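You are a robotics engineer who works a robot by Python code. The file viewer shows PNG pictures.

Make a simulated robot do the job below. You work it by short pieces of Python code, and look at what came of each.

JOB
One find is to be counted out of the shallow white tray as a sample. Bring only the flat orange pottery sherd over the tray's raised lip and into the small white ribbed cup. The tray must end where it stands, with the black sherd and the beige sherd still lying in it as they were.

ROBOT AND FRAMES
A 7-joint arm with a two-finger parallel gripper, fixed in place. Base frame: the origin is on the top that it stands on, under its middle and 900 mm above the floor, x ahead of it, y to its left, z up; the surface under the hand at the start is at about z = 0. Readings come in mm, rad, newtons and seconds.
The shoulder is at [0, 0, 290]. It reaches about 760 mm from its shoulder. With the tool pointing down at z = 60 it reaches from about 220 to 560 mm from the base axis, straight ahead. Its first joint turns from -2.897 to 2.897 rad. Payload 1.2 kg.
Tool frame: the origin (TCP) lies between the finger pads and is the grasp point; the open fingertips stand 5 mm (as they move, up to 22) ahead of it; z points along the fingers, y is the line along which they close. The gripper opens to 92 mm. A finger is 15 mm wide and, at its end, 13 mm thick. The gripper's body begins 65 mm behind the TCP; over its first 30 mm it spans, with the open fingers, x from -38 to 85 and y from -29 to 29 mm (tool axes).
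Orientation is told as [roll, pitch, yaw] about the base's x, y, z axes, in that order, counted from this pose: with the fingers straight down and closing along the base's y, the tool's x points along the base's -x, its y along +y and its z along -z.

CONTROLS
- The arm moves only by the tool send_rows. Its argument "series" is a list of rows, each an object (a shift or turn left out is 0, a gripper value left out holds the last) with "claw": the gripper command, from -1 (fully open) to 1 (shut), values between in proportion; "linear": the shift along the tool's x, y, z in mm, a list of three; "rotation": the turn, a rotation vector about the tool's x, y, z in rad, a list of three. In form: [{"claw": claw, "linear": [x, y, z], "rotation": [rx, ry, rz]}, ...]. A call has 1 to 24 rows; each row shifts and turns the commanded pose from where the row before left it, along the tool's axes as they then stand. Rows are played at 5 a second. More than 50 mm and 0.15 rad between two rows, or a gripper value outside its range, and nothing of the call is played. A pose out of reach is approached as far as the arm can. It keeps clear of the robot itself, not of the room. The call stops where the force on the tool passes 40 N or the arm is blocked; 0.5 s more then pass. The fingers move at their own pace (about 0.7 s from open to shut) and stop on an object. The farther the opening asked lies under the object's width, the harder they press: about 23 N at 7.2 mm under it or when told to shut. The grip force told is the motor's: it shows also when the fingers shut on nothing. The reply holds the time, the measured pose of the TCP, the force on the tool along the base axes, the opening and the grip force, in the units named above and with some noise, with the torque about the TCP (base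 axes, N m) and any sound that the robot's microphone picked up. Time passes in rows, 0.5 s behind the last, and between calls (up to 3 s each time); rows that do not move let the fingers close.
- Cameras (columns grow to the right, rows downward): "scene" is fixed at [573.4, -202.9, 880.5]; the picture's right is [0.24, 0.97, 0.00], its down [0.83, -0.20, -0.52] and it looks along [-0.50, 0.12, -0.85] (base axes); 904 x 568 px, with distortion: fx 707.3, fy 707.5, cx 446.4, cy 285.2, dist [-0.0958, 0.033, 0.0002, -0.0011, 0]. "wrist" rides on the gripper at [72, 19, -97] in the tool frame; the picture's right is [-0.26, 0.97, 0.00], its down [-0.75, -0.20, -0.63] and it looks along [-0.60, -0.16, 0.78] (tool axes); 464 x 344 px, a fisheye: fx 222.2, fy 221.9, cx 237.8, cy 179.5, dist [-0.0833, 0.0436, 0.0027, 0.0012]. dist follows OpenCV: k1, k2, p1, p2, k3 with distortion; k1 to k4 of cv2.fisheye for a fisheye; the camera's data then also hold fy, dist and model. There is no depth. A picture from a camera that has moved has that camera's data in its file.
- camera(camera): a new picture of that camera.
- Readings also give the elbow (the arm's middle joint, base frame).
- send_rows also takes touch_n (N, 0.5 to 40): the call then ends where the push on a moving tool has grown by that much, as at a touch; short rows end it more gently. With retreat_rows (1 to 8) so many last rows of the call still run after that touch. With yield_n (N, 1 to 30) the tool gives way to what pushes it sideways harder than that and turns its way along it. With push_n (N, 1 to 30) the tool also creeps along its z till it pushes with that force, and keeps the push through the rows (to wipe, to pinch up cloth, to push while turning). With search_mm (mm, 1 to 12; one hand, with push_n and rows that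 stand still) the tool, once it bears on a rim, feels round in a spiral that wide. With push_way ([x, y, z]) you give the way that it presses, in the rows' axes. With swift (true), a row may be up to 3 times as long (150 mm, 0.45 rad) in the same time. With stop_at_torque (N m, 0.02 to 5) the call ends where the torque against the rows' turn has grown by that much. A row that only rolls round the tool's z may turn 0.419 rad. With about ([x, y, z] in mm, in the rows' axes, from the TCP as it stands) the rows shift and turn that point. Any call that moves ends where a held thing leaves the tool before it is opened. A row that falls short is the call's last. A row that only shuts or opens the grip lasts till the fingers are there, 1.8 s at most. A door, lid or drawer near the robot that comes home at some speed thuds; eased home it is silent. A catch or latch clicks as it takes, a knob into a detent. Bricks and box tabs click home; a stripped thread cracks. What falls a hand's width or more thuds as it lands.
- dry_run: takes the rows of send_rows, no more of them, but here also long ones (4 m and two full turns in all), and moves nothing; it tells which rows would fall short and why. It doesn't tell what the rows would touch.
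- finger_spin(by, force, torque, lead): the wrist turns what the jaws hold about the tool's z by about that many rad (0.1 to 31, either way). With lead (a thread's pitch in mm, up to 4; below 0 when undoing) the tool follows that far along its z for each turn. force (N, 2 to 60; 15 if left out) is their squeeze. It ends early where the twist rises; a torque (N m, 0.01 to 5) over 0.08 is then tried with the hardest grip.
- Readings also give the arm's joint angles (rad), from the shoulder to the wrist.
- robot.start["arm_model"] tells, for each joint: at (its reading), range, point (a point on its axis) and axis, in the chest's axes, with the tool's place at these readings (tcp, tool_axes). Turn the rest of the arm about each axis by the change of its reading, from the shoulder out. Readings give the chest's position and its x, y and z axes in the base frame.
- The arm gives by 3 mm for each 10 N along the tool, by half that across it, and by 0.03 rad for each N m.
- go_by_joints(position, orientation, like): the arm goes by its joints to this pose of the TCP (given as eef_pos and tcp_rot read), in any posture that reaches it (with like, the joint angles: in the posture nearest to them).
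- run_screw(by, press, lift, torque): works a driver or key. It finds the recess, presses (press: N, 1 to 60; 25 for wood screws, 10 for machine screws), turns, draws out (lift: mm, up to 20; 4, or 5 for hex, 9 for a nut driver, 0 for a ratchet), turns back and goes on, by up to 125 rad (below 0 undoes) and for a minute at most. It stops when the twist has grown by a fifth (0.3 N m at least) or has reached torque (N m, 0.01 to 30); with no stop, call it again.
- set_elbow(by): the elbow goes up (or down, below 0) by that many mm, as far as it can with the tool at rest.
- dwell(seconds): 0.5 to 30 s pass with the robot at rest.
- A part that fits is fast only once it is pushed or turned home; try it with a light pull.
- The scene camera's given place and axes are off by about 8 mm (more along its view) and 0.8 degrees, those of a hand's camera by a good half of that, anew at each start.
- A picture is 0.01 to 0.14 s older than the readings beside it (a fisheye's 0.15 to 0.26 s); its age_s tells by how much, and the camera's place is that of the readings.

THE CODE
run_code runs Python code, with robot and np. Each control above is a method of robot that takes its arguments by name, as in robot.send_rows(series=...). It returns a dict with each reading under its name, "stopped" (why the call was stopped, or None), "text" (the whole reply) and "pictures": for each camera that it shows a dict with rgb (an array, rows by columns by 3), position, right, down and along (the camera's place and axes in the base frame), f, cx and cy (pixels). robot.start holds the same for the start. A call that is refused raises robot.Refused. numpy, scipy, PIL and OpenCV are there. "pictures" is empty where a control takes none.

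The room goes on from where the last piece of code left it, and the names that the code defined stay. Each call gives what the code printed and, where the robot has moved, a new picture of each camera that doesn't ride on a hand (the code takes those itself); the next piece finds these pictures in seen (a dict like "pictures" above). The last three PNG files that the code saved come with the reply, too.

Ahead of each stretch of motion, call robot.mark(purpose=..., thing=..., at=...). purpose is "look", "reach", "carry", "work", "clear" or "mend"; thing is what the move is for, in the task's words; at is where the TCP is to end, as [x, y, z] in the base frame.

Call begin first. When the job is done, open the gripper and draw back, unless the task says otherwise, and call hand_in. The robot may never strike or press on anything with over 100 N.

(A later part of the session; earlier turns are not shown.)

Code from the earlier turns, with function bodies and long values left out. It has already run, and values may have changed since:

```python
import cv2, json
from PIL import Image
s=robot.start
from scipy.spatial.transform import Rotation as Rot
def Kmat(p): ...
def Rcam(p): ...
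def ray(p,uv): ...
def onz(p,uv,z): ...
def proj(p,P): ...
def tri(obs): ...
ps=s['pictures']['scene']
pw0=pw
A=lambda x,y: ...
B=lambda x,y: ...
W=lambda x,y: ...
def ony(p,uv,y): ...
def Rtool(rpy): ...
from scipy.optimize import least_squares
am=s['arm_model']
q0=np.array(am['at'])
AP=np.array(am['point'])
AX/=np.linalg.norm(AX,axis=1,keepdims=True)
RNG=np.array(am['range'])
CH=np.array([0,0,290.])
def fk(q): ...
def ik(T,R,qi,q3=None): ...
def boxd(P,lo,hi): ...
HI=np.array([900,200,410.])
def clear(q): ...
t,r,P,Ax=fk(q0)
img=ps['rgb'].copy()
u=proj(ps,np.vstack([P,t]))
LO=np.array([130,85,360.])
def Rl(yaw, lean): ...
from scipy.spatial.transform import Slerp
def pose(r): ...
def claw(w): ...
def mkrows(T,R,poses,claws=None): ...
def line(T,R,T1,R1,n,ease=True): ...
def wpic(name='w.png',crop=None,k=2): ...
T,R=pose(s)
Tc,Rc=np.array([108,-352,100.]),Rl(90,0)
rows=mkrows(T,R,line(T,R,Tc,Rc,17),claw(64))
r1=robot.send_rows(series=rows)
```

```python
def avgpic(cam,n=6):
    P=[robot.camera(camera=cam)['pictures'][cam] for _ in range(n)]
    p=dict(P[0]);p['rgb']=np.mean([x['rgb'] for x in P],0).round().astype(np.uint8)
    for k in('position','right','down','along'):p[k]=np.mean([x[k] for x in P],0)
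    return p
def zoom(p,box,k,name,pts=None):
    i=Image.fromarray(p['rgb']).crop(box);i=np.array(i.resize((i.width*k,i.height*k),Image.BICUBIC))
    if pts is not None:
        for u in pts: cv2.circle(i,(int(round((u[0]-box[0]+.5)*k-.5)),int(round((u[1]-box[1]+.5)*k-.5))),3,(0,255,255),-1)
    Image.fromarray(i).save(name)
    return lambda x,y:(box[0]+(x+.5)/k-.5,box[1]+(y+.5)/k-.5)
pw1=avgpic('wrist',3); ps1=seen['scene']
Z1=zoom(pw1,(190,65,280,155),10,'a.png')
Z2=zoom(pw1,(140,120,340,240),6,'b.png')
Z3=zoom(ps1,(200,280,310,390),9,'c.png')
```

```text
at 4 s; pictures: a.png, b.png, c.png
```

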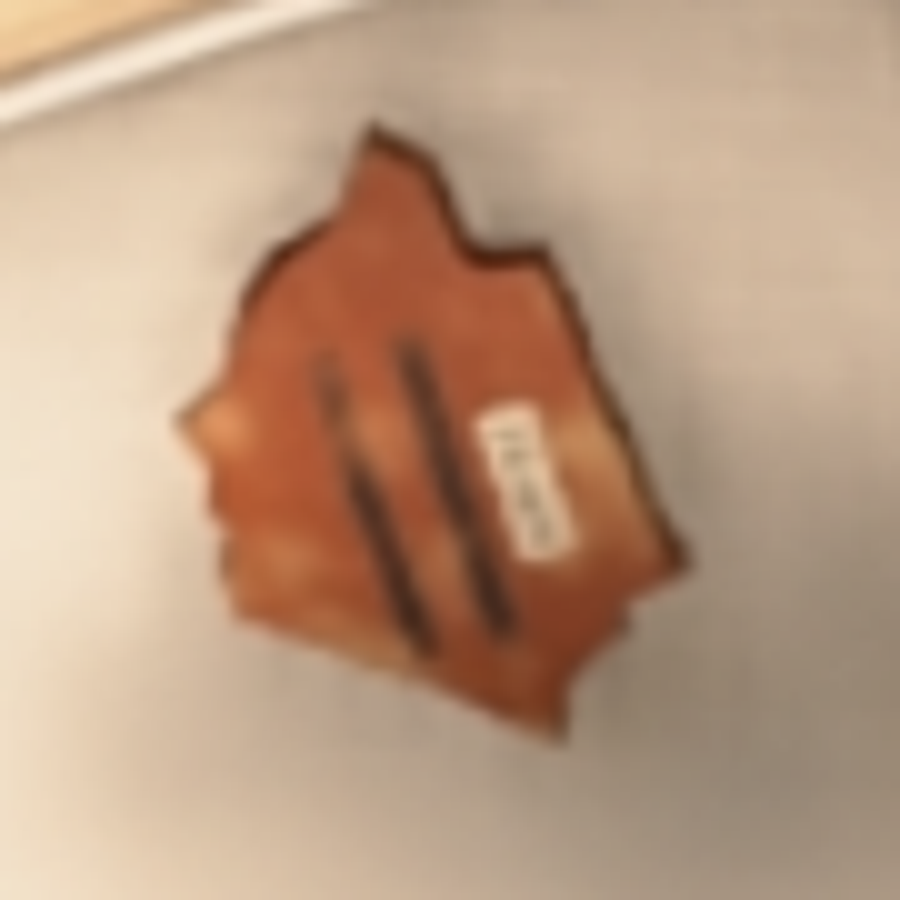

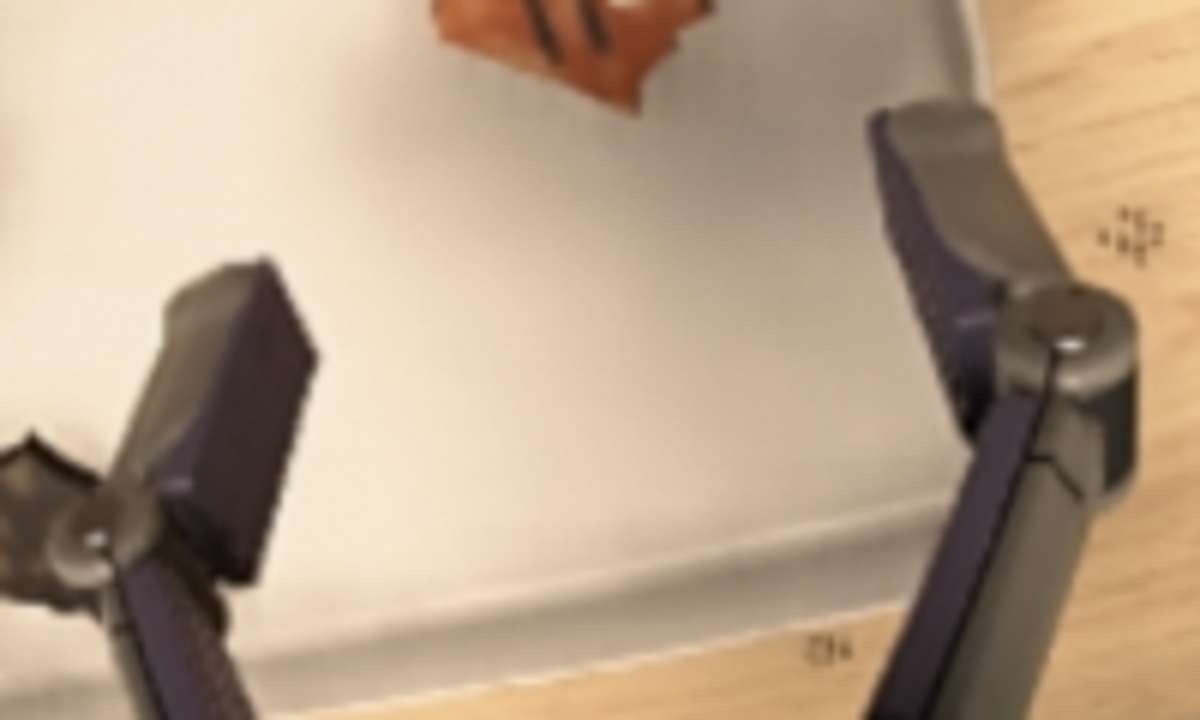

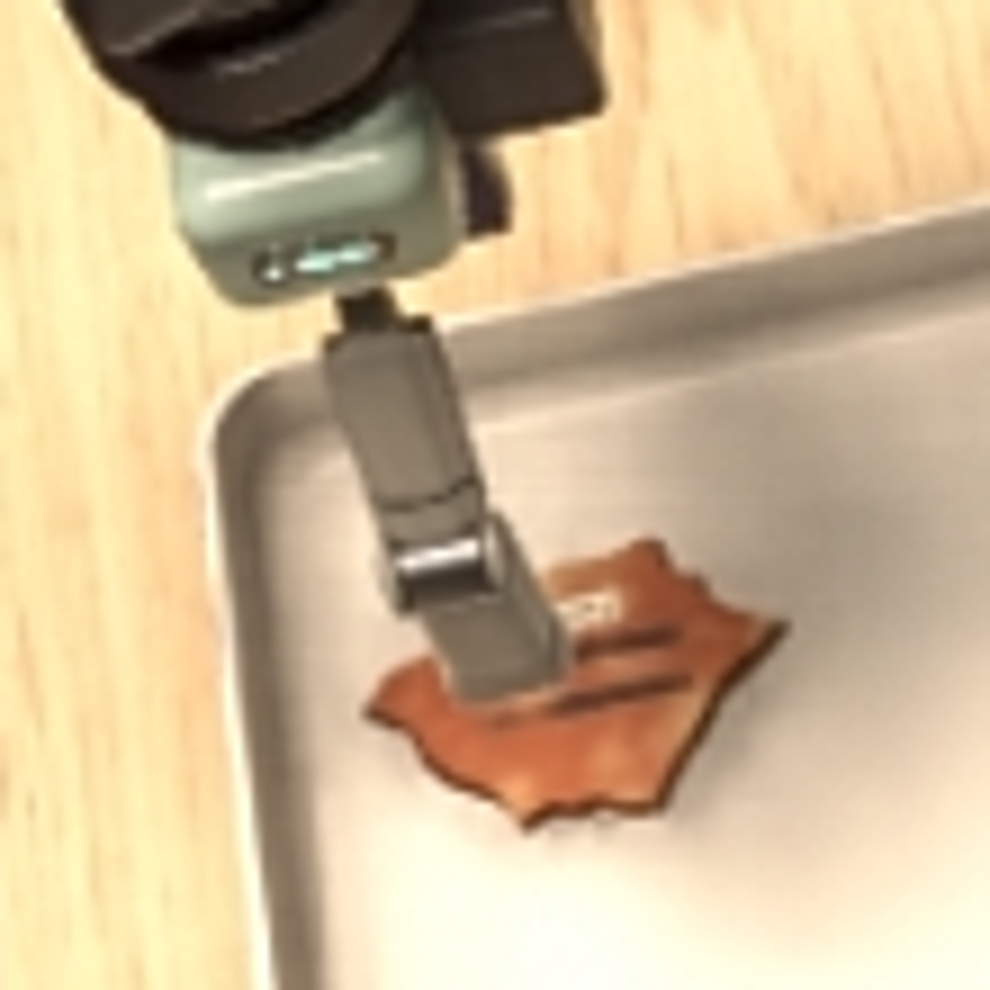

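```python
def dark(p,uv,r):
    x,y=uv
    for _ in range(2):
        x0,y0=max(0,int(round(x))-r),max(0,int(round(y))-r)
        g=p['rgb'][y0:int(round(y))+r+1,x0:int(round(x))+r+1].astype(float).mean(2)
        w=np.maximum(0,np.percentile(g,60)-g-14);yy,xx=np.mgrid[:g.shape[0],:g.shape[1]]
        x,y=x0+(w*xx).sum()/w.sum(),y0+(w*yy).sum()/w.sum()
    return (x,y)
Z0=lambda x,y:(180+(x+.5)/6-.5,(y+.5)/6-.5)
ZF=lambda x,y:(110+(x+.5)/4-.5,120+(y+.5)/4-.5)
ZC=lambda x,y:(354+(x+.5)/8-.5,10+(y+.5)/8-.5)
cams={'s':ps,'w0':pw0,'w1':pw1}
toolp={'w0':pose(s),'w1':pose(r1)}
obs={
'd1':({'s':dark(ps,A(140,143),8),'w0':dark(pw0,Z0(85,26),6),'w1':dark(pw1,W(644,111),11)},0),
'd2':({'s':dark(ps,A(793,211),7),'w0':dark(pw0,Z0(872,130),5),'w1':dark(pw1,Z2(828,651),4)},0),
'd3':({'s':dark(ps,A(871,603),7),'w0':dark(pw0,Z0(925,550),5)},0),
'd4':({'s':dark(ps,A(468,88),5),'w1':dark(pw1,Z2(1135,235),7)},0),
'olab':({'s':A(253,314),'w0':Z0(279,236),'w1':Z1(526,483)},None),
'oL':({'s':A(163,353),'w0':Z0(171,277),'w1':Z1(373,135)},None),
'oR':({'s':A(349,317),'w0':Z0(385,224),'w1':Z1(565,745)},None),
'oA':({'s':A(293,280),'w0':Z0(314,189),'w1':Z1(685,572)},None),
'oB':({'s':A(235,405),'w0':Z0(268,334),'w1':Z1(178,425)},None),
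'blab':({'s':A(313,708),'w0':Z0(414,655),'w1':W(238,312)},None),
'klab':({'s':A(624,657),'w0':Z0(716,610)},None),
'cup':({'s':B(708,454),'w0':ZC(731,608)},None),
}
# fingertip corners: (cam, x, y, z-key, uv)
fing=[('w0',7.5,-46.1,0,ZF(208,231)),('w0',-7.5,-46.1,0,ZF(248,297)),('w0',7.5,46.1,0,ZF(808,95)),
      ('w1',7.5,-31.9,1,Z2(270,255)),('w1',-7.5,-31.9,1,Z2(320,355)),('w1',7.5,31.9,1,Z2(867,114))]
def corr(p,c):
    q=dict(p);Rm=Rcam(p);U,_,V=np.linalg.svd(Rm);Rm=U@V
    q['position']=np.array(p['position'])+Rm@c[:3];Rn=Rm@Rot.from_rotvec(c[3:6]).as_matrix()
    q['right'],q['down'],q['along']=Rn.T;return q
def BA(verbose=True):
    names=list(obs);X0=np.array([tri([(cams[k],u) for k,u in obs[n][0].items()])[0] for n in names])
    def f(x,pr=False):
        cs,cw,zt,hw=x[:6],x[6:12],x[12:15],x[15];X=x[16:].reshape(-1,3)
        C={k:corr(p,cs if k[0]=='s' else cw) for k,p in cams.items()}
        e=[cs[:3]/np.array([6,6,10]),cs[3:]/.01,cw[:3]/3.5,cw[3:]/.006,[(zt[0]-5)/1,(zt[1]-14)/8,(zt[2]-19)/8,(hw-1)/.1]]
        for n,P in zip(names,X):
            ee=[(proj(C[k],P)[0]-u) for k,u in obs[n][0].items()]
            if pr:print(n,P.round(1),np.round(ee,1).tolist())
            e+=[a/.6 for a in ee]
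            if obs[n][1] is not None:e.append([(P[2]-obs[n][1])/1.])
        for k,a,b,zi,u in fing:
            T,R=toolp[k];d=proj(C[k],T+R@[a*hw,b,zt[zi]])[0]-u;e.append(d/1.)
            if pr:print('f',k,d)
        return np.concatenate(e)
    o=least_squares(f,np.r_[np.zeros(12),5,14,19,1,X0.ravel()],x_scale='jac',loss='soft_l1')
    if verbose:f(o.x,True);print(o.x[:16])
    return o.x[:6],o.x[6:12]
cs,cw=BA()
outl=[(373,135),(420,170),(465,268),(535,268),(605,430),(680,572),(630,600),(628,630),(575,675),(565,745),(410,680),(235,612),(222,560),(210,470),(178,425),(225,385),(245,315),(275,265),(335,225)]
for z in (7,10): print(onz(corr(pw1,cw),[Z1(*u) for u in outl],z)[:,:2].round(1).tolist())
```

```text
d1 [  14.5 -391.8   -0.1] [[0.1, 0.2], [-0.1, 0.4], [0.3, 0.1]]
d2 [  96.1 -166.6   -0.4] [[0.1, -0.1], [-0.9, -0.9], [-0.5, 0.7]]
d3 [ 245.6 -170.6    0.2] [[-0.1, 0.2], [0.1, -0.3]]
d4 [  18.3 -272.6   -0.1] [[-0.1, 0.1], [0.0, 0.1]]
olab [ 101.  -355.7   15.5] [[0.2, -0.2], [-0.2, 0.1], [-0.1, -0.0]]
oL [ 105.3 -389.5    8.8] [[-0.2, 0.0], [0.5, 0.6], [0.2, -0.0]]
oR [ 105.2 -324.5    7.6] [[0.1, -0.3], [0.0, -0.1], [-0.3, -0.1]]
oA [  89.2 -341.7   11.8] [[-0.0, 0.0], [0.0, 0.1], [0.1, 0.0]]
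oB [ 130.7 -367.3    8.3] [[-0.4, 0.3], [0.1, -0.2], [0.1, 0.1]]
blab [ 245.1 -351.5   14.6] [[0.3, -0.2], [0.3, -0.4], [-0.9, -0.3]]
klab [ 251.1 -252.1   15.2] [[-0.2, 0.1], [0.3, -0.2]]
cup [239.2 129.1  45.9] [[0.0, -0.1], [-0.2, 0.1]]
f w0 [ 1.432 -0.244]
f w0 [1.114 0.036]
f w0 [0.648 0.277]
f w1 [-0.474 -0.214]
f w1 [-0.476  0.17 ]
f w1 [-1.966  0.114]
[-2.258 -0.602 -5.686 -0.    -0.007 -0.005  1.403 -0.414 -4.165  0.002 -0.002  0.001  4.718 16.426 19.     0.977]
[[105.7, -389.2], [102.7, -384.8], [101.4, -374.6], [95.3, -373.0], [93.2, -355.8], [89.8, -339.7], [95.1, -338.0], [96.1, -334.9], [102.2, -331.4], [105.1, -324.0], [117.8, -335.1], [131.9, -346.9], [131.4, -352.6], [129.6, -361.8], [131.0, -367.1], [125.6, -369.7], [121.7, -375.8], [117.6, -379.7], [111.4, -381.8]]
[[105.4, -389.8], [102.4, -385.5], [101.1, -375.4], [95.2, -373.8], [93.1, -356.9], [89.7, -341.0], [95.0, -339.3], [95.9, -336.3], [102.0, -332.9], [104.8, -325.6], [117.3, -336.5], [131.2, -348.1], [130.7, -353.7], [128.9, -362.8], [130.3, -368.0], [125.0, -370.5], [121.2, -376.6], [117.2, -380.4], [111.0, -382.5]]
at 4 s; pictures: none, as the robot has not moved
```

```python
T1,R1=np.array([112.2,-354.0,24.5]),Rl(99,0)
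rows=mkrows(Tc,Rc,line(Tc,Rc,T1,R1,9),claw(56))
print(robot.dry_run(series=rows)['text'])
robot.mark(purpose='reach',thing='flat orange pottery sherd',at=T1.tolist())
r2=robot.send_rows(series=rows);print(r2['text']);Tc,Rc=T1,R1
pw2=avgpic('wrist',3)
Z4=zoom(pw2,(160,100,330,230),7,'a.png')
```

```text
every row is in reach
t: 5.9
eef_pos: [113.5, -352.9, 24.9]
tcp_rot: [0.001, -0.003, 1.729]
contact_force: [-0.6, -1.5, -0.2]
torque: [0.01, 0.0, -0.01]
opening: 55.9
grip_force: 0.1
joint angles: [0.922, 0.927, -0.513, 1.878, -0.436, 0.372, -2.81]
elbow: [138.7, -204.2, 442.7]
joints allow a turn about the tool's z of: [6.283, -0.349]
chest position: [-1.1, 0.2, 290.8]
chest axes: [[1.0, 0.0, 0.0], [0.0, 1.0, 0.0], [0.0, 0.0, 1.0]]
at 6 s; pictures: scene, a.png
```

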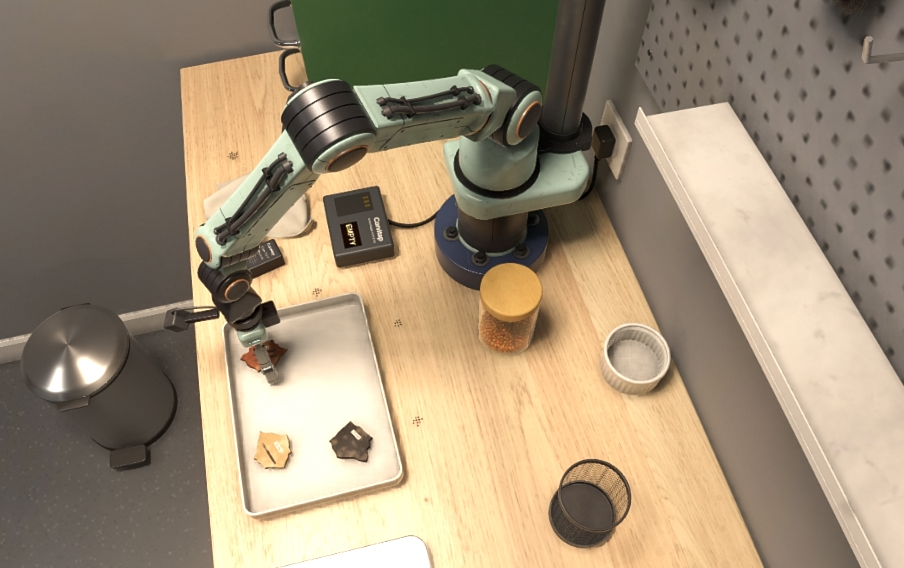

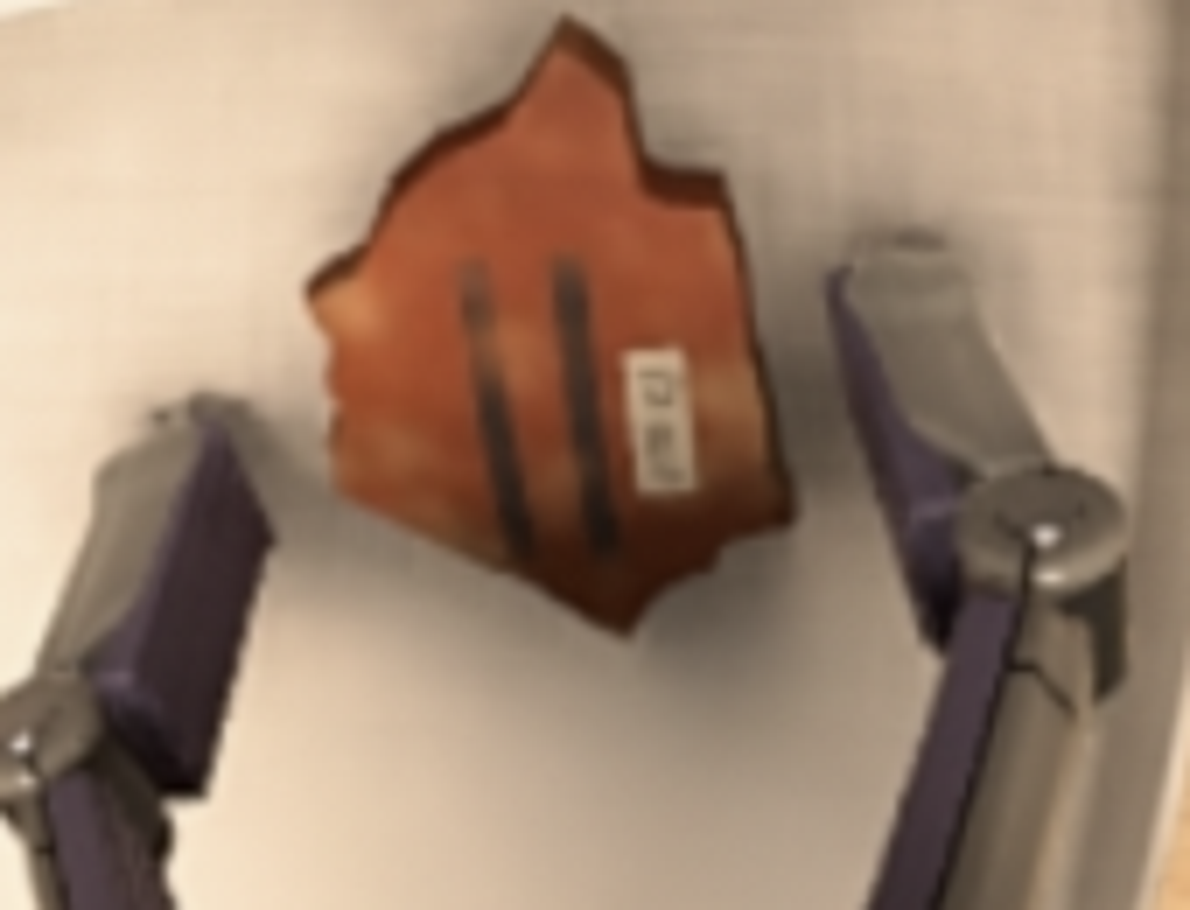

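```python
cams['w2']=pw2;toolp['w2']=pose(r2)
for n,u in [('olab',(659,420)),('oL',(567,50)),('oR',(630,640)),('oA',(785,527)),('oB',(305,298))]: obs[n][0]['w2']=Z4(*u)
c2=corr(pw2,cw)
for n,P,r_ in [('d1',[14.5,-391.8,0],14),('d4',[18.3,-272.6,0],8)]:
    u=proj(c2,P)[0];d=dark(pw2,u,r_);print(n,u,d);obs[n][0]['w2']=d
obs['oC']=({'s':A(294,396),'w1':Z1(235,612),'w2':Z4(337,492)},None)
fing+=[('w2',7.5,-28,2,Z4(220,420)),('w2',-7.5,-28,2,Z4(276,537)),('w2',7.5,28,2,Z4(824,274))]
cs,cw=BA()
zoom(pw2,(0,0,464,344),2,'w.png')
print(pw2['position'],r2['eef_pos'])
```

```text
d1 [374.146  96.394] (np.float64(374.01911581370075), np.float64(95.44324393440527))
d4 [342.477 217.785] (np.float64(342.1743487787065), np.float64(217.13332792339529))
d1 [  14.5 -391.8   -0.3] [[-0.0, 0.1], [-0.2, 0.4], [0.2, -0.3], [-0.0, 0.3]]
d2 [  96.7 -166.2   -0.4] [[0.1, -0.1], [-0.8, -0.8], [-0.6, 0.6]]
d3 [ 246.4 -170.4    0.1] [[-0.1, 0.2], [0.2, -0.3]]
d4 [  18.7 -272.2   -0.2] [[-0.0, 0.0], [-0.1, -0.1], [0.1, 0.2]]
olab [ 101.2 -355.6   14.4] [[0.3, 0.0], [-0.2, 0.1], [-0.0, -0.7], [0.0, 0.3]]
oL [ 105.7 -389.2    9.7] [[-0.1, -0.3], [0.6, 0.6], [0.1, 0.4], [-0.0, -0.3]]
oR [ 105.8 -324.4    7.5] [[0.2, -0.2], [0.1, -0.0], [-0.5, -0.3], [0.1, 0.1]]
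oA [  89.9 -341.5   12.4] [[-0.0, -0.0], [0.2, 0.3], [-0.3, 0.3], [0.4, -0.2]]
oB [ 131.1 -367.4    7.3] [[-0.3, 0.6], [0.2, -0.2], [-0.0, -0.4], [0.1, 0.3]]
blab [ 245.7 -351.5   14.5] [[0.3, -0.2], [0.4, -0.4], [-1.0, -0.4]]
klab [ 251.8 -252.    14.9] [[-0.2, 0.1], [0.4, -0.2]]
cup [240.4 129.8  46.1] [[0.1, -0.1], [-0.2, 0.1]]
oC [ 132.1 -346.8    8. ] [[-0.1, 0.1], [0.1, 0.2], [0.0, -0.1]]
f w0 [ 1.913 -0.267]
f w0 [ 1.577 -0.045]
f w0 [ 1.265 -0.016]
f w1 [-0.068 -0.072]
f w1 [-0.071  0.266]
f w1 [-1.315  0.063]
f w2 [-0.462 -0.298]
f w2 [-0.578 -0.163]
f w2 [-2.5    0.559]
[-2.217 -0.227 -7.546 -0.001 -0.006 -0.004  1.002 -0.107 -4.322  0.002 -0.001  0.003  4.338 15.789 18.31   0.973]
[ 104.  -428.2  123.3] [113.5, -352.9, 24.9]
at 6 s; pictures: w.png
```

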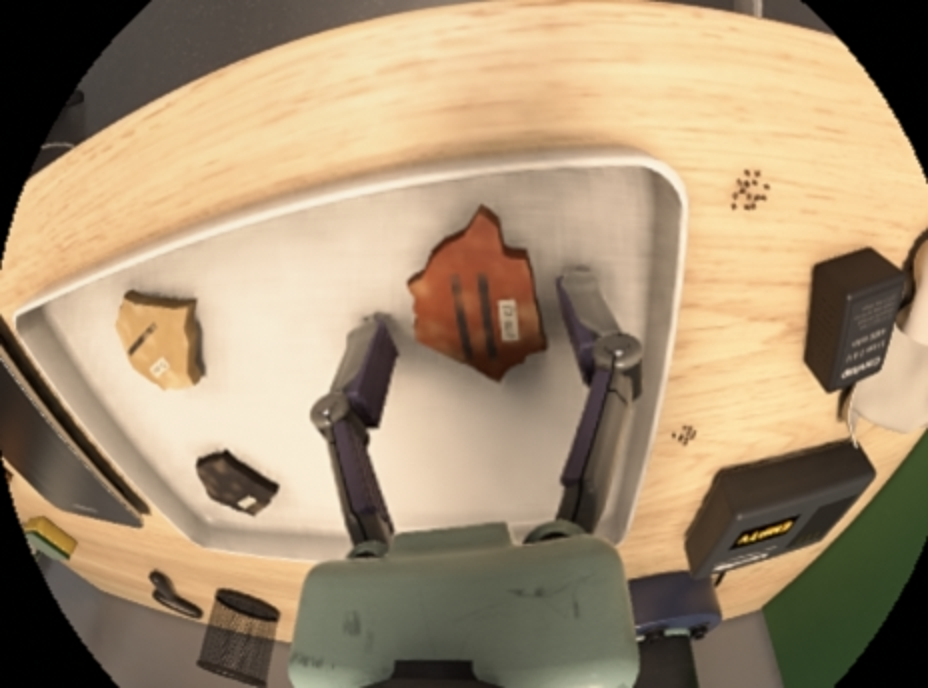

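```python
T1=Tc+[0,0,-1.0]
rows=mkrows(Tc,Rc,[(T1,Rc)]*5,[claw(49),claw(43),claw(38),claw(33.5),claw(33.5)])
robot.mark(purpose='reach',thing='flat orange pottery sherd',at=T1.tolist())
r3=robot.send_rows(series=rows);print(r3['text']);Tc=T1
pw3=avgpic('wrist',3)
Z5=zoom(pw3,(160,90,330,220),7,'a.png')
```

```text
t: 7.2
eef_pos: [114.2, -353.0, 23.2]
tcp_rot: [0.001, -0.003, 1.729]
contact_force: [1.0, 0.8, 0.4]
mean force: [0.22, -0.21, 0.36]
torque: [0.02, 0.02, -0.01]
opening: 42.9
grip_force: 20.9
joint angles: [0.923, 0.932, -0.513, 1.873, -0.436, 0.372, -2.81]
elbow: [137.2, -206.2, 441.3]
joints allow a turn about the tool's z of: [6.283, -0.349]
chest position: [-1.1, 0.2, 290.8]
chest axes: [[1.0, 0.0, 0.0], [0.0, 1.0, 0.0], [0.0, 0.0, 1.0]]
at 7 s; pictures: scene, a.png
```

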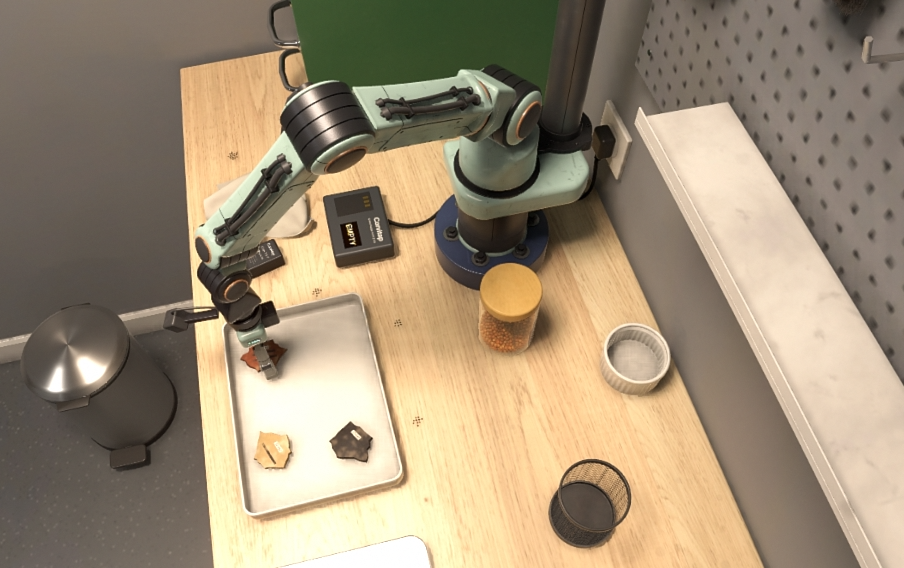

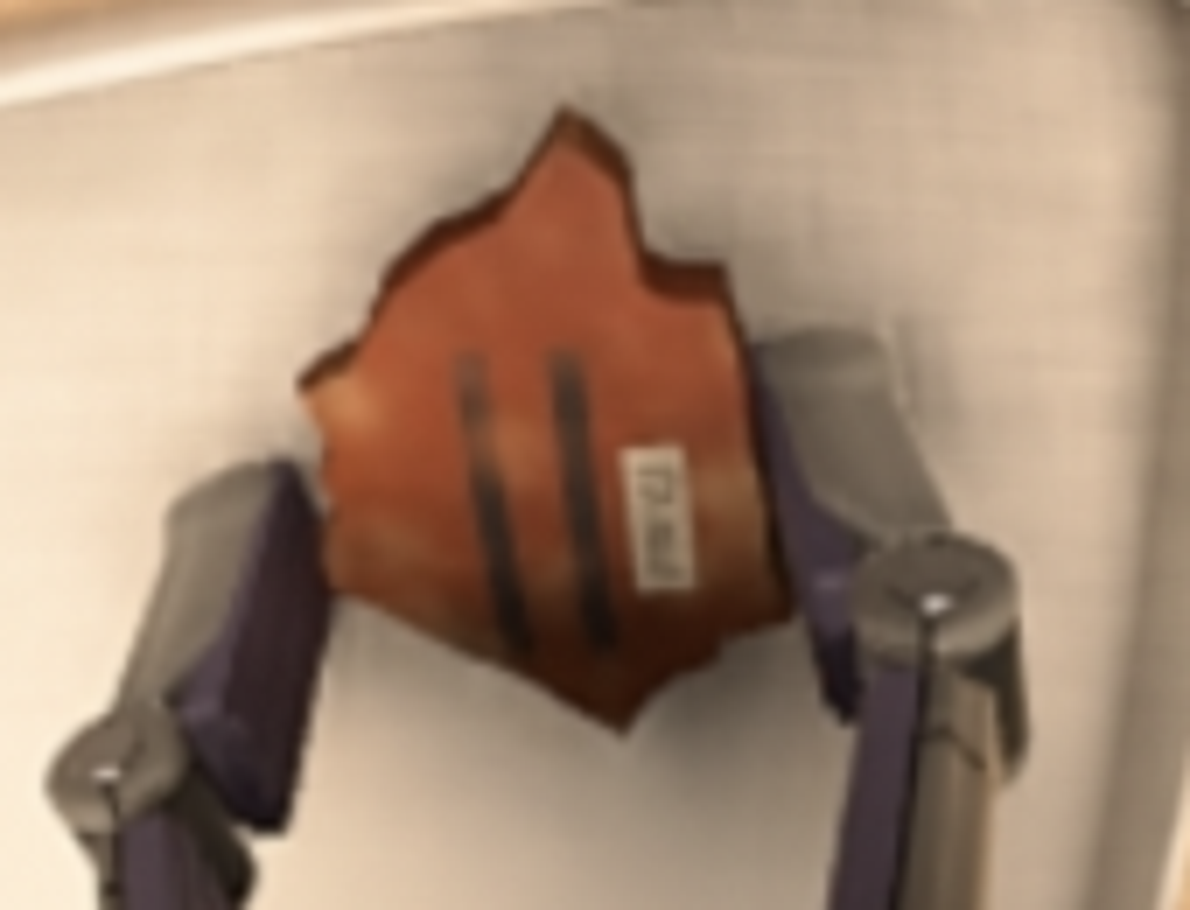

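```python
def jac(q):
    t,r,P,Ax=fk(q);return np.vstack([np.cross(Ax,t-P).T/1000,Ax.T])
def sim(q,poses,sub=6):
    q=np.array(q,float);Q=[]
    for T,R in poses:
        for _ in range(sub):
            t,r,_,_=fk(q);e=np.r_[(T-t)/1000,Rot.from_matrix(R@r.T).as_rotvec()]
            q=q+np.linalg.pinv(jac(q))@e*.7
        Q.append(q.copy())
    return np.array(Q)
print(sim(q0,line(*pose(s),*pose(r1),17))[-1],r1['joint angles'])
print(sim(r1['joint angles'],line(*pose(r1),*pose(r2),9))[-1],r2['joint angles'])
PS=corr(ps,cs);PW0=corr(pw0,cw)
psa=avgpic('scene',6)
Z6=zoom(psa,(590,310,685,405),10,'a.png',proj(PS,[[240.4+r_*np.cos(a),129.8+r_*np.sin(a),z] for r_,z in((44,46),(38,5),(42,0)) for a in np.linspace(0,6.28,25)]))
for y in (170,180,190):
    q=ony(PS,[(728,103)],y);print(q,onz(PS,[(648,115),(885,560)],q[0,2]))
print('edge',onz(PS,[(600,200),(680,380),(760,560)],0))
print('jar',tri([(PS,B(205,198)),(PW0,ZC(575,330))]),'pen',tri([(PS,(594,495)),(PW0,W(820,332))]),onz(PS,[(581,513)],0))
```

```text
[ 0.914  0.699 -0.533  1.917 -0.395  0.565 -2.692] [0.901, 0.705, -0.553, 1.916, -0.412, 0.564, -2.684]
[ 0.924  0.927 -0.508  1.877 -0.431  0.374 -2.811] [0.922, 0.927, -0.513, 1.878, -0.436, 0.372, -2.81]
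[[157.467 170.    408.382]] [[155.713  87.129 408.382]
 [569.123  93.993 408.382]]
[[146.321 180.    395.649]] [[144.52   94.925 395.649]
 [568.927 101.972 395.649]]
[[135.175 190.    382.916]] [[133.328 102.72  382.916]
 [568.731 109.95  382.916]]
edge [[-44.895 189.675   0.   ]
 [274.82  191.884   0.   ]
 [521.66  196.731   0.   ]]
jar (array([146.8, -22.6, 117.6]), [0.1, 0.1]) pen (array([414.8,  -0.2,  92.3]), [1.0, 1.0]) [[412.78    1.674   0.   ]]
at 7 s; pictures: a.png
```

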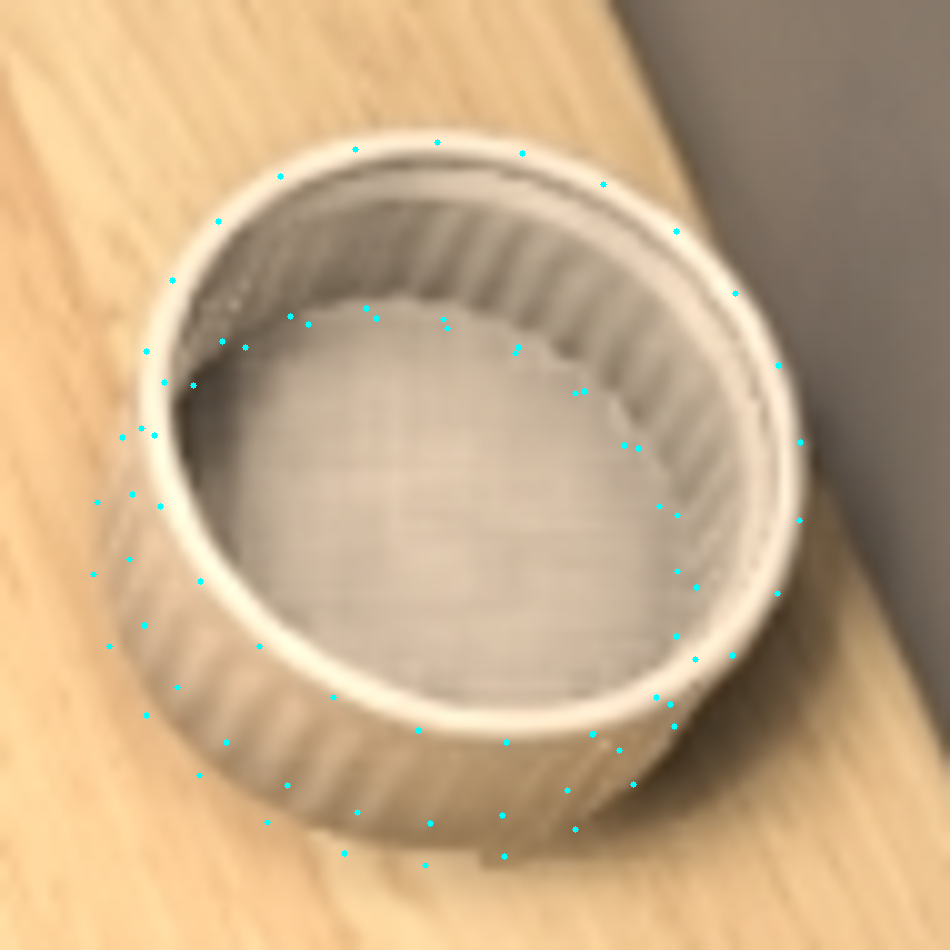

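```python
def intool(p,r,uv,axis,val):
    T,R=pose(r);c=corr(p,cw);o=R.T@(c['position']-T);d=ray(c,uv)@R
    return (o+d*((val-o[axis])/d[:,axis:axis+1])).round(1)
print('R finger',intool(pw3,r3,[Z5(*u) for u in[(750,345),(800,328),(860,332),(880,345),(893,395),(950,525)]],0,7.5))
print('L finger',intool(pw3,r3,[Z5(*u) for u in[(293,462),(235,465),(180,495),(165,520),(160,570),(118,705)]],0,7.5))
print('R knuckle',intool(pw3,r3,[Z5(*u) for u in[(848,600),(935,535),(1015,595),(935,660)]],0,9))
print('L knuckle',intool(pw3,r3,[Z5(*u) for u in[(48,785),(135,715),(185,760),(95,835)]],0,9))
for n,P in [('oL',[105.7,-389.2,9.7]),('oR',[105.8,-324.4,7.5])]: print(n,pose(r3)[1].T@(np.array(P)+[1,0,0]-pose(r3)[0]))
Tg,Rg=pose(r3)
for lean,yaw in((20,90),(20,110),(20,60),(25,90)):
    P=line(Tg,Rg,Tg+[0,0,70],Rg,5)+line(Tg+[0,0,70],Rg,[290,-60,95],Rl(yaw,lean*.6),15)+line(np.array([290,-60,95]),Rl(yaw,lean*.6),[240,125,85],Rl(yaw,lean),10)
    Q=sim(r3['joint angles'],P);print(lean,yaw,Q[-1],clear(Q[-1]))
for lean in (5,10,15,20):
 for z in (32,55,82):
  for q3 in (1.1,1.3,1.45,1.6):
    q,e=ik(np.array([239,128,z]),Rl(90,lean),np.array([-.5+q3*.5,.6,q3,2.3,0,.2,-1]),q3)
    print(lean,z,q3,q,round(e,1),fk(q)[2][3].round(),clear(q))
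```

```text
R finger [[  7.5  24.3  20.1]
 [  7.5  29.1  21.3]
 [  7.5  34.1  18.3]
 [  7.5  35.3  15.3]
 [  7.5  34.9   6.8]
 [  7.5  35.5 -12.1]]
L finger [[  7.5 -18.5  18.6]
 [  7.5 -24.9  20.9]
 [  7.5 -30.   18. ]
 [  7.5 -30.8  14.1]
 [  7.5 -29.4   5.9]
 [  7.5 -29.3 -12.1]]
R knuckle [[  9.   27.  -19.9]
 [  9.   34.  -14.9]
 [  9.   37.9 -23.1]
 [  9.   31.5 -27.7]]
L knuckle [[  9.  -32.4 -22. ]
 [  9.  -26.2 -15.8]
 [  9.  -20.7 -22.3]
 [  9.  -26.7 -28.4]]
oL [34.607 13.096 13.409]
oR [-29.361   2.786  15.791]
20 90 [-0.051  0.525  0.139  2.447 -0.276  0.11  -1.362] [85, 51, 62, 95]
20 110 [-0.075  0.523  0.109  2.447 -0.292  0.11  -1.71 ] [83, 51, 62, 95]
20 60 [-0.014  0.528  0.185  2.447 -0.253  0.11  -0.84 ] [87, 52, 62, 95]
25 90 [ 0.029  0.556  0.136  2.457 -0.365  0.088 -1.445] [91, 70, 82, 106]
5 32 1.1 [ 0.361  1.093  1.1    2.346  0.831  0.02  -1.255] 0.0 [256. -68. 411.] [117, 51, 79, 133]
5 32 1.3 [ 0.444  1.294  1.3    2.339  1.103 -0.007 -1.281] 0.0 [266. -94. 361.] [131, 65, 79, 133]
5 32 1.45 [ 0.479  1.473  1.45   2.332  1.332 -0.035 -1.298] 0.0 [ 270. -107.  315.] [141, 75, 79, 133]
5 32 1.6 [ 0.491  1.578  1.541  2.328  1.466 -0.049 -1.308] 1.9 [ 270. -110.  287.] [146, 77, 78, 131]
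5 55 1.1 [ 0.364  0.966  1.1    2.366  0.749  0.103 -1.228] 0.0 [240. -62. 444.] [115, 31, 56, 110]
5 55 1.3 [ 0.447  1.156  1.3    2.361  1.008  0.083 -1.251] 0.0 [255. -90. 399.] [127, 42, 56, 110]
5 55 1.45 [ 0.483  1.331  1.45   2.355  1.233  0.06  -1.267] 0.0 [ 264. -105.  355.] [136, 50, 56, 110]
5 55 1.6 [ 0.491  1.515  1.596  2.348  1.466  0.032 -1.28 ] 0.1 [ 270. -110.  307.] [143, 56, 56, 110]
5 82 1.1 [ 0.376  0.816  1.1    2.379  0.647  0.206 -1.204] 0.0 [215. -56. 479.] [115, 11, 30, 83]
5 82 1.3 [ 0.461  0.992  1.3    2.375  0.889  0.191 -1.224] 0.0 [234. -84. 442.] [124, 17, 30, 83]
5 82 1.45 [ 0.498  1.16   1.45   2.37   1.107  0.173 -1.24 ] 0.0 [ 249. -101.  402.] [131, 22, 30, 83]
5 82 1.6 [ 0.506  1.35   1.6    2.364  1.348  0.148 -1.255] 0.0 [ 262. -111.  354.] [138, 27, 30, 83]
10 32 1.1 [ 0.444  1.104  1.1    2.372  0.752 -0.022 -1.32 ] 0.0 [251. -90. 408.] [127, 66, 82, 135]
10 32 1.3 [ 0.529  1.309  1.3    2.367  1.026 -0.043 -1.344] 0.0 [ 258. -117.  357.] [140, 76, 82, 135]
10 32 1.45 [ 0.565  1.49   1.45   2.361  1.258 -0.066 -1.36 ] 0.0 [ 260. -130.  310.] [149, 81, 82, 135]
10 32 1.6 [ 0.575  1.656  1.581  2.355  1.466 -0.088 -1.372] 0.6 [ 259. -132.  266.] [155, 81, 81, 135]
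10 55 1.1 [ 0.446  0.974  1.1    2.393  0.666  0.06  -1.286] 0.0 [235. -83. 442.] [124, 46, 59, 112]
10 55 1.3 [ 0.531  1.166  1.3    2.389  0.927  0.044 -1.306] 0.0 [ 247. -112.  397.] [135, 53, 59, 112]
10 55 1.45 [ 0.567  1.343  1.45   2.385  1.154  0.027 -1.321] 0.0 [ 255. -127.  352.] [144, 57, 59, 112]
10 55 1.6 [ 0.576  1.536  1.6    2.379  1.396  0.004 -1.333] 0.0 [ 260. -132.  301.] [151, 59, 59, 112]
10 82 1.1 [ 0.458  0.819  1.1    2.407  0.559  0.162 -1.254] 0.0 [210. -74. 478.] [123, 26, 33, 85]
10 82 1.3 [ 0.545  0.997  1.3    2.404  0.802  0.151 -1.271] 0.0 [ 227. -104.  441.] [133, 29, 33, 85]
10 82 1.45 [ 0.582  1.167  1.45   2.401  1.02   0.137 -1.285] 0.0 [ 240. -123.  401.] [139, 32, 33, 85]
10 82 1.6 [ 0.591  1.359  1.6    2.396  1.263  0.119 -1.298] 0.0 [ 252. -133.  352.] [146, 33, 33, 85]
15 32 1.1 [ 0.531  1.129  1.1    2.392  0.679 -0.055 -1.399] 0.0 [ 245. -112.  402.] [136, 82, 89, 139]
15 32 1.3 [ 0.616  1.337  1.3    2.388  0.957 -0.072 -1.421] 0.0 [ 249. -140.  349.] [148, 89, 89, 139]
15 32 1.45 [ 0.653  1.521  1.45   2.383  1.192 -0.091 -1.436] 0.0 [ 248. -152.  301.] [156, 89, 89, 139]
15 32 1.6 [ 0.661  1.716  1.6    2.377  1.435 -0.115 -1.448] 0.0 [ 245. -152.  249.] [161, 89, 89, 139]
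15 55 1.1 [ 0.531  0.995  1.1    2.415  0.591  0.024 -1.357] 0.0 [ 230. -104.  437.] [132, 63, 67, 116]
15 55 1.3 [ 0.616  1.191  1.3    2.412  0.855  0.012 -1.375] 0.0 [ 239. -134.  390.] [144, 67, 67, 116]
15 55 1.45 [ 0.653  1.371  1.45   2.408  1.084 -0.002 -1.388] 0.0 [ 245. -149.  344.] [151, 67, 67, 116]
15 55 1.6 [ 0.661  1.566  1.6    2.404  1.329 -0.02  -1.399] 0.0 [ 247. -154.  292.] [157, 67, 67, 116]
15 82 1.1 [ 0.541  0.837  1.1    2.429  0.48   0.123 -1.316] 0.0 [206. -93. 474.] [131, 43, 44, 89]
15 82 1.3 [ 0.629  1.018  1.3    2.427  0.725  0.115 -1.331] 0.0 [ 220. -124.  435.] [140, 44, 44, 89]
15 82 1.45 [ 0.666  1.19   1.45   2.425  0.946  0.105 -1.342] 0.0 [ 231. -144.  394.] [147, 44, 44, 89]
15 82 1.6 [ 0.675  1.384  1.6    2.422  1.19   0.092 -1.353] 0.0 [ 241. -154.  345.] [153, 43, 43, 89]
20 32 1.1 [ 0.618  1.166  1.1    2.405  0.613 -0.077 -1.488] 0.0 [ 237. -136.  392.] [144, 101, 102, 146]
20 32 1.3 [ 0.704  1.379  1.3    2.402  0.897 -0.092 -1.509] 0.0 [ 237. -163.  337.] [156, 102, 102, 146]
20 32 1.45 [ 0.742  1.566  1.45   2.398  1.135 -0.108 -1.524] 0.0 [ 234. -174.  288.] [162, 102, 102, 146]
20 32 1.6 [ 0.75   1.763  1.6    2.392  1.381 -0.129 -1.536] 0.0 [ 229. -172.  235.] [166, 102, 102, 146]
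20 55 1.1 [ 0.616  1.029  1.1    2.429  0.524 -0.003 -1.439] 0.0 [ 224. -126.  428.] [141, 81, 82, 123]
20 55 1.3 [ 0.702  1.23   1.3    2.427  0.793 -0.012 -1.454] 0.0 [ 230. -156.  379.] [151, 82, 82, 123]
20 55 1.45 [ 0.739  1.413  1.45   2.424  1.025 -0.023 -1.466] 0.0 [ 232. -171.  332.] [158, 82, 82, 123]
20 55 1.6 [ 0.747  1.609  1.6    2.42   1.272 -0.038 -1.476] 0.0 [ 233. -175.  280.] [163, 82, 82, 123]
20 82 1.1 [ 0.624  0.868  1.1    2.446  0.411  0.092 -1.389] 0.0 [ 203. -113.  467.] [138, 61, 61, 97]
20 82 1.3 [ 0.711  1.054  1.3    2.445  0.661  0.086 -1.4  ] 0.0 [ 213. -145.  426.] [148, 61, 61, 97]
20 82 1.45 [ 0.749  1.228  1.45   2.443  0.884  0.079 -1.41 ] 0.0 [ 221. -165.  384.] [154, 61, 61, 97]
20 82 1.6 [ 0.758  1.424  1.6    2.44   1.13   0.069 -1.419] 0.0 [ 229. -175.  333.] [159, 61, 61, 97]
at 7 s; pictures: none, as the robot has not moved
```

```python
def boxpts(x,y,z,n=5): return np.array([[a,b,c] for a in np.linspace(*x,n) for b in np.linspace(*y,n) for c in np.linspace(*z,n)])
HAND=np.vstack([boxpts((-30,35),(-22,22),(8,21)),boxpts((-9,9),(-37,37),(-65,21)),boxpts((-38,85),(-35,35),(-130,-65)),boxpts((55,100),(0,42),(-125,-80))])
def cyl(P,c,r,h): return np.hypot(np.maximum(0,np.hypot(P[:,0]-c[0],P[:,1]-c[1])-r),np.maximum(0,P[:,2]-h)).min()
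def rep(q):
    t,r,P,_=fk(q);H=t+HAND@r.T
    return t.round(),'low',round(H[:,2].min()),'jar',round(cyl(H,(147,-22),40,120)),'pen',round(cyl(H,(414,0),43,95)),'cup',round(cyl(H,(239,130),45,47)),'wall',round(188-H[:,1].max()),clear(q)
def bez(Pts,u):
    from math import comb
    n=len(Pts)-1;return sum(comb(n,i)*u**i*(1-u)**(n-i)*np.array(p,float) for i,p in enumerate(Pts))
def curve(Pts,R,R1,n):
    u=.5-.5*np.cos(np.pi*np.arange(1,n+1)/n);sl=Slerp([0,1],Rot.from_matrix([R,R1]))
    return [(bez(Pts,a),sl(a).as_matrix()) for a in u]
Tl=np.array([135,-335,125.])
lift=curve([Tc,Tc+[0,0,70],Tl],Rc,Rc,9)
ql=sim(r3['joint angles'],lift)[-1];print(ql)
Tm,Rm_=np.array([285,-85,115.]),Rl(90,14)
qm,e=ik(Tm,Rm_,np.array([1.2,.8,1,2.3,.4,.2,-2]),1.0);print(qm,e)
for a in np.linspace(0,1,11): print(*rep(ql+(qm-ql)*a))
Ta,Ra=np.array([239,129,88.]),Rl(90,23)
over=curve([Tm,[280,40,95],Ta],Rm_,Ra,14)
Q=sim(qm,over)
for q in Q: print(*rep(q))
print(Q[-1])
Q2=sim(Q[-1],line(Ta,Ra,[239,127,33],Rl(90,13),6,False))
for q in Q2: print(*rep(q))
print(Q2[-1])
```

```text
[ 0.794  0.621 -0.572  1.951 -0.395  0.611 -2.77 ]
[ 1.175  0.73   1.     2.167  0.431  0.561 -2.089] 8.861950393267196e-12
[ 135. -335.  125.] low 104 jar 240 pen 355 cup 400 wall 480 [158, 253, 393, 422]
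[ 156. -312.  107.] low 84 jar 218 pen 323 cup 371 wall 461 [159, 256, 384, 411]
[ 176. -287.   92.] low 68 jar 195 pen 291 cup 342 wall 440 [159, 259, 372, 398]
[ 195. -261.   82.] low 56 jar 169 pen 259 cup 313 wall 415 [160, 262, 357, 382]
[ 212. -234.   76.] low 49 jar 145 pen 227 cup 285 wall 387 [161, 264, 340, 364]
[ 228. -207.   74.] low 46 jar 123 pen 196 cup 257 wall 360 [162, 267, 322, 344]
[ 243. -180.   75.] low 46 jar 104 pen 166 cup 231 wall 333 [162, 268, 302, 322]
[ 256. -154.   80.] low 51 jar 90 pen 139 cup 206 wall 307 [163, 265, 280, 299]
[ 267. -129.   89.] low 60 jar 82 pen 114 cup 183 wall 282 [164, 257, 258, 274]
[ 277. -106.  101.] low 71 jar 76 pen 93 cup 163 wall 260 [164, 236, 236, 249]
[285. -85. 115.] low 86 jar 72 pen 73 cup 148 wall 239 [165, 215, 215, 224]
[285. -82. 115.] low 86 jar 71 pen 72 cup 145 wall 236 [165, 213, 213, 222]
[284. -73. 113.] low 84 jar 67 pen 67 cup 136 wall 226 [165, 206, 206, 214]
[283. -58. 111.] low 81 jar 62 pen 60 cup 122 wall 212 [164, 195, 195, 203]
[282. -39. 108.] low 78 jar 58 pen 55 cup 104 wall 193 [163, 182, 182, 188]
[279. -17. 105.] low 75 jar 55 pen 55 cup 83 wall 170 [162, 166, 166, 172]
[276.   7. 101.] low 71 jar 53 pen 58 cup 62 wall 146 [161, 149, 149, 155]
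[271.  31.  98.] low 67 jar 55 pen 65 cup 45 wall 122 [159, 132, 132, 139]
[265.  54.  95.] low 64 jar 47 pen 77 cup 35 wall 98 [157, 116, 116, 125]
[259.  76.  93.] low 61 jar 36 pen 85 cup 25 wall 77 [154, 102, 102, 114]
[253.  94.  91.] low 59 jar 26 pen 87 cup 18 wall 58 [151, 90, 90, 106]
[248. 109.  90.] low 57 jar 20 pen 92 cup 10 wall 43 [149, 80, 80, 101]
[243. 120.  89.] low 56 jar 18 pen 96 cup 9 wall 32 [147, 74, 74, 99]
[240. 127.  88.] low 55 jar 17 pen 100 cup 8 wall 25 [145, 70, 70, 98]
[239. 129.  88.] low 55 jar 17 pen 101 cup 8 wall 23 [145, 69, 69, 97]
[ 0.707  0.917  1.171  2.455  0.43   0.098 -1.424]
[239. 129.  79.] low 47 jar 17 pen 100 cup 0 wall 24 [142, 68, 68, 102]
[239. 128.  70.] low 38 jar 16 pen 100 cup 0 wall 24 [139, 69, 69, 108]
[239. 128.  61.] low 30 jar 17 pen 100 cup 0 wall 25 [136, 69, 71, 114]
[239. 128.  51.] low 21 jar 16 pen 99 cup 0 wall 26 [133, 70, 74, 121]
[239. 127.  42.] low 13 jar 17 pen 99 cup 0 wall 26 [130, 70, 79, 128]
[239. 127.  33.] low 5 jar 16 pen 99 cup 0 wall 27 [126, 71, 85, 136]
[ 0.451  1.036  1.01   2.389  0.595 -0.034 -1.358]
at 7 s; pictures: none, as the robot has not moved
```

```python
rows=mkrows(Tc,Rc,lift)
robot.mark(purpose='carry',thing='flat orange pottery sherd',at=Tl.tolist())
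r4=robot.send_rows(series=rows);print(r4['text']);Tc=Tl
pw4=avgpic('wrist',3)
zoom(pw4,(160,90,330,220),7,'a.png');zoom(pw4,(0,0,464,344),2,'w.png')
```

```text
t: 9.1
eef_pos: [132.3, -337.7, 119.1]
tcp_rot: [0.001, -0.003, 1.729]
contact_force: [0.2, 0.3, -0.2]
torque: [-0.02, 0.01, 0.01]
opening: 32.3
grip_force: 0.1
joint angles: [0.822, 0.632, -0.55, 1.946, -0.384, 0.604, -2.786]
elbow: [120.3, -147.9, 511.4]
joints allow a turn about the tool's z of: [5.934, -0.349]
chest position: [-1.1, 0.2, 290.8]
chest axes: [[1.0, 0.0, 0.0], [0.0, 1.0, 0.0], [0.0, 0.0, 1.0]]
stopped in row 8: the held thing left the tool; the commanded pose is now the measured one
at 9 s; pictures: scene, a.png, w.png
```

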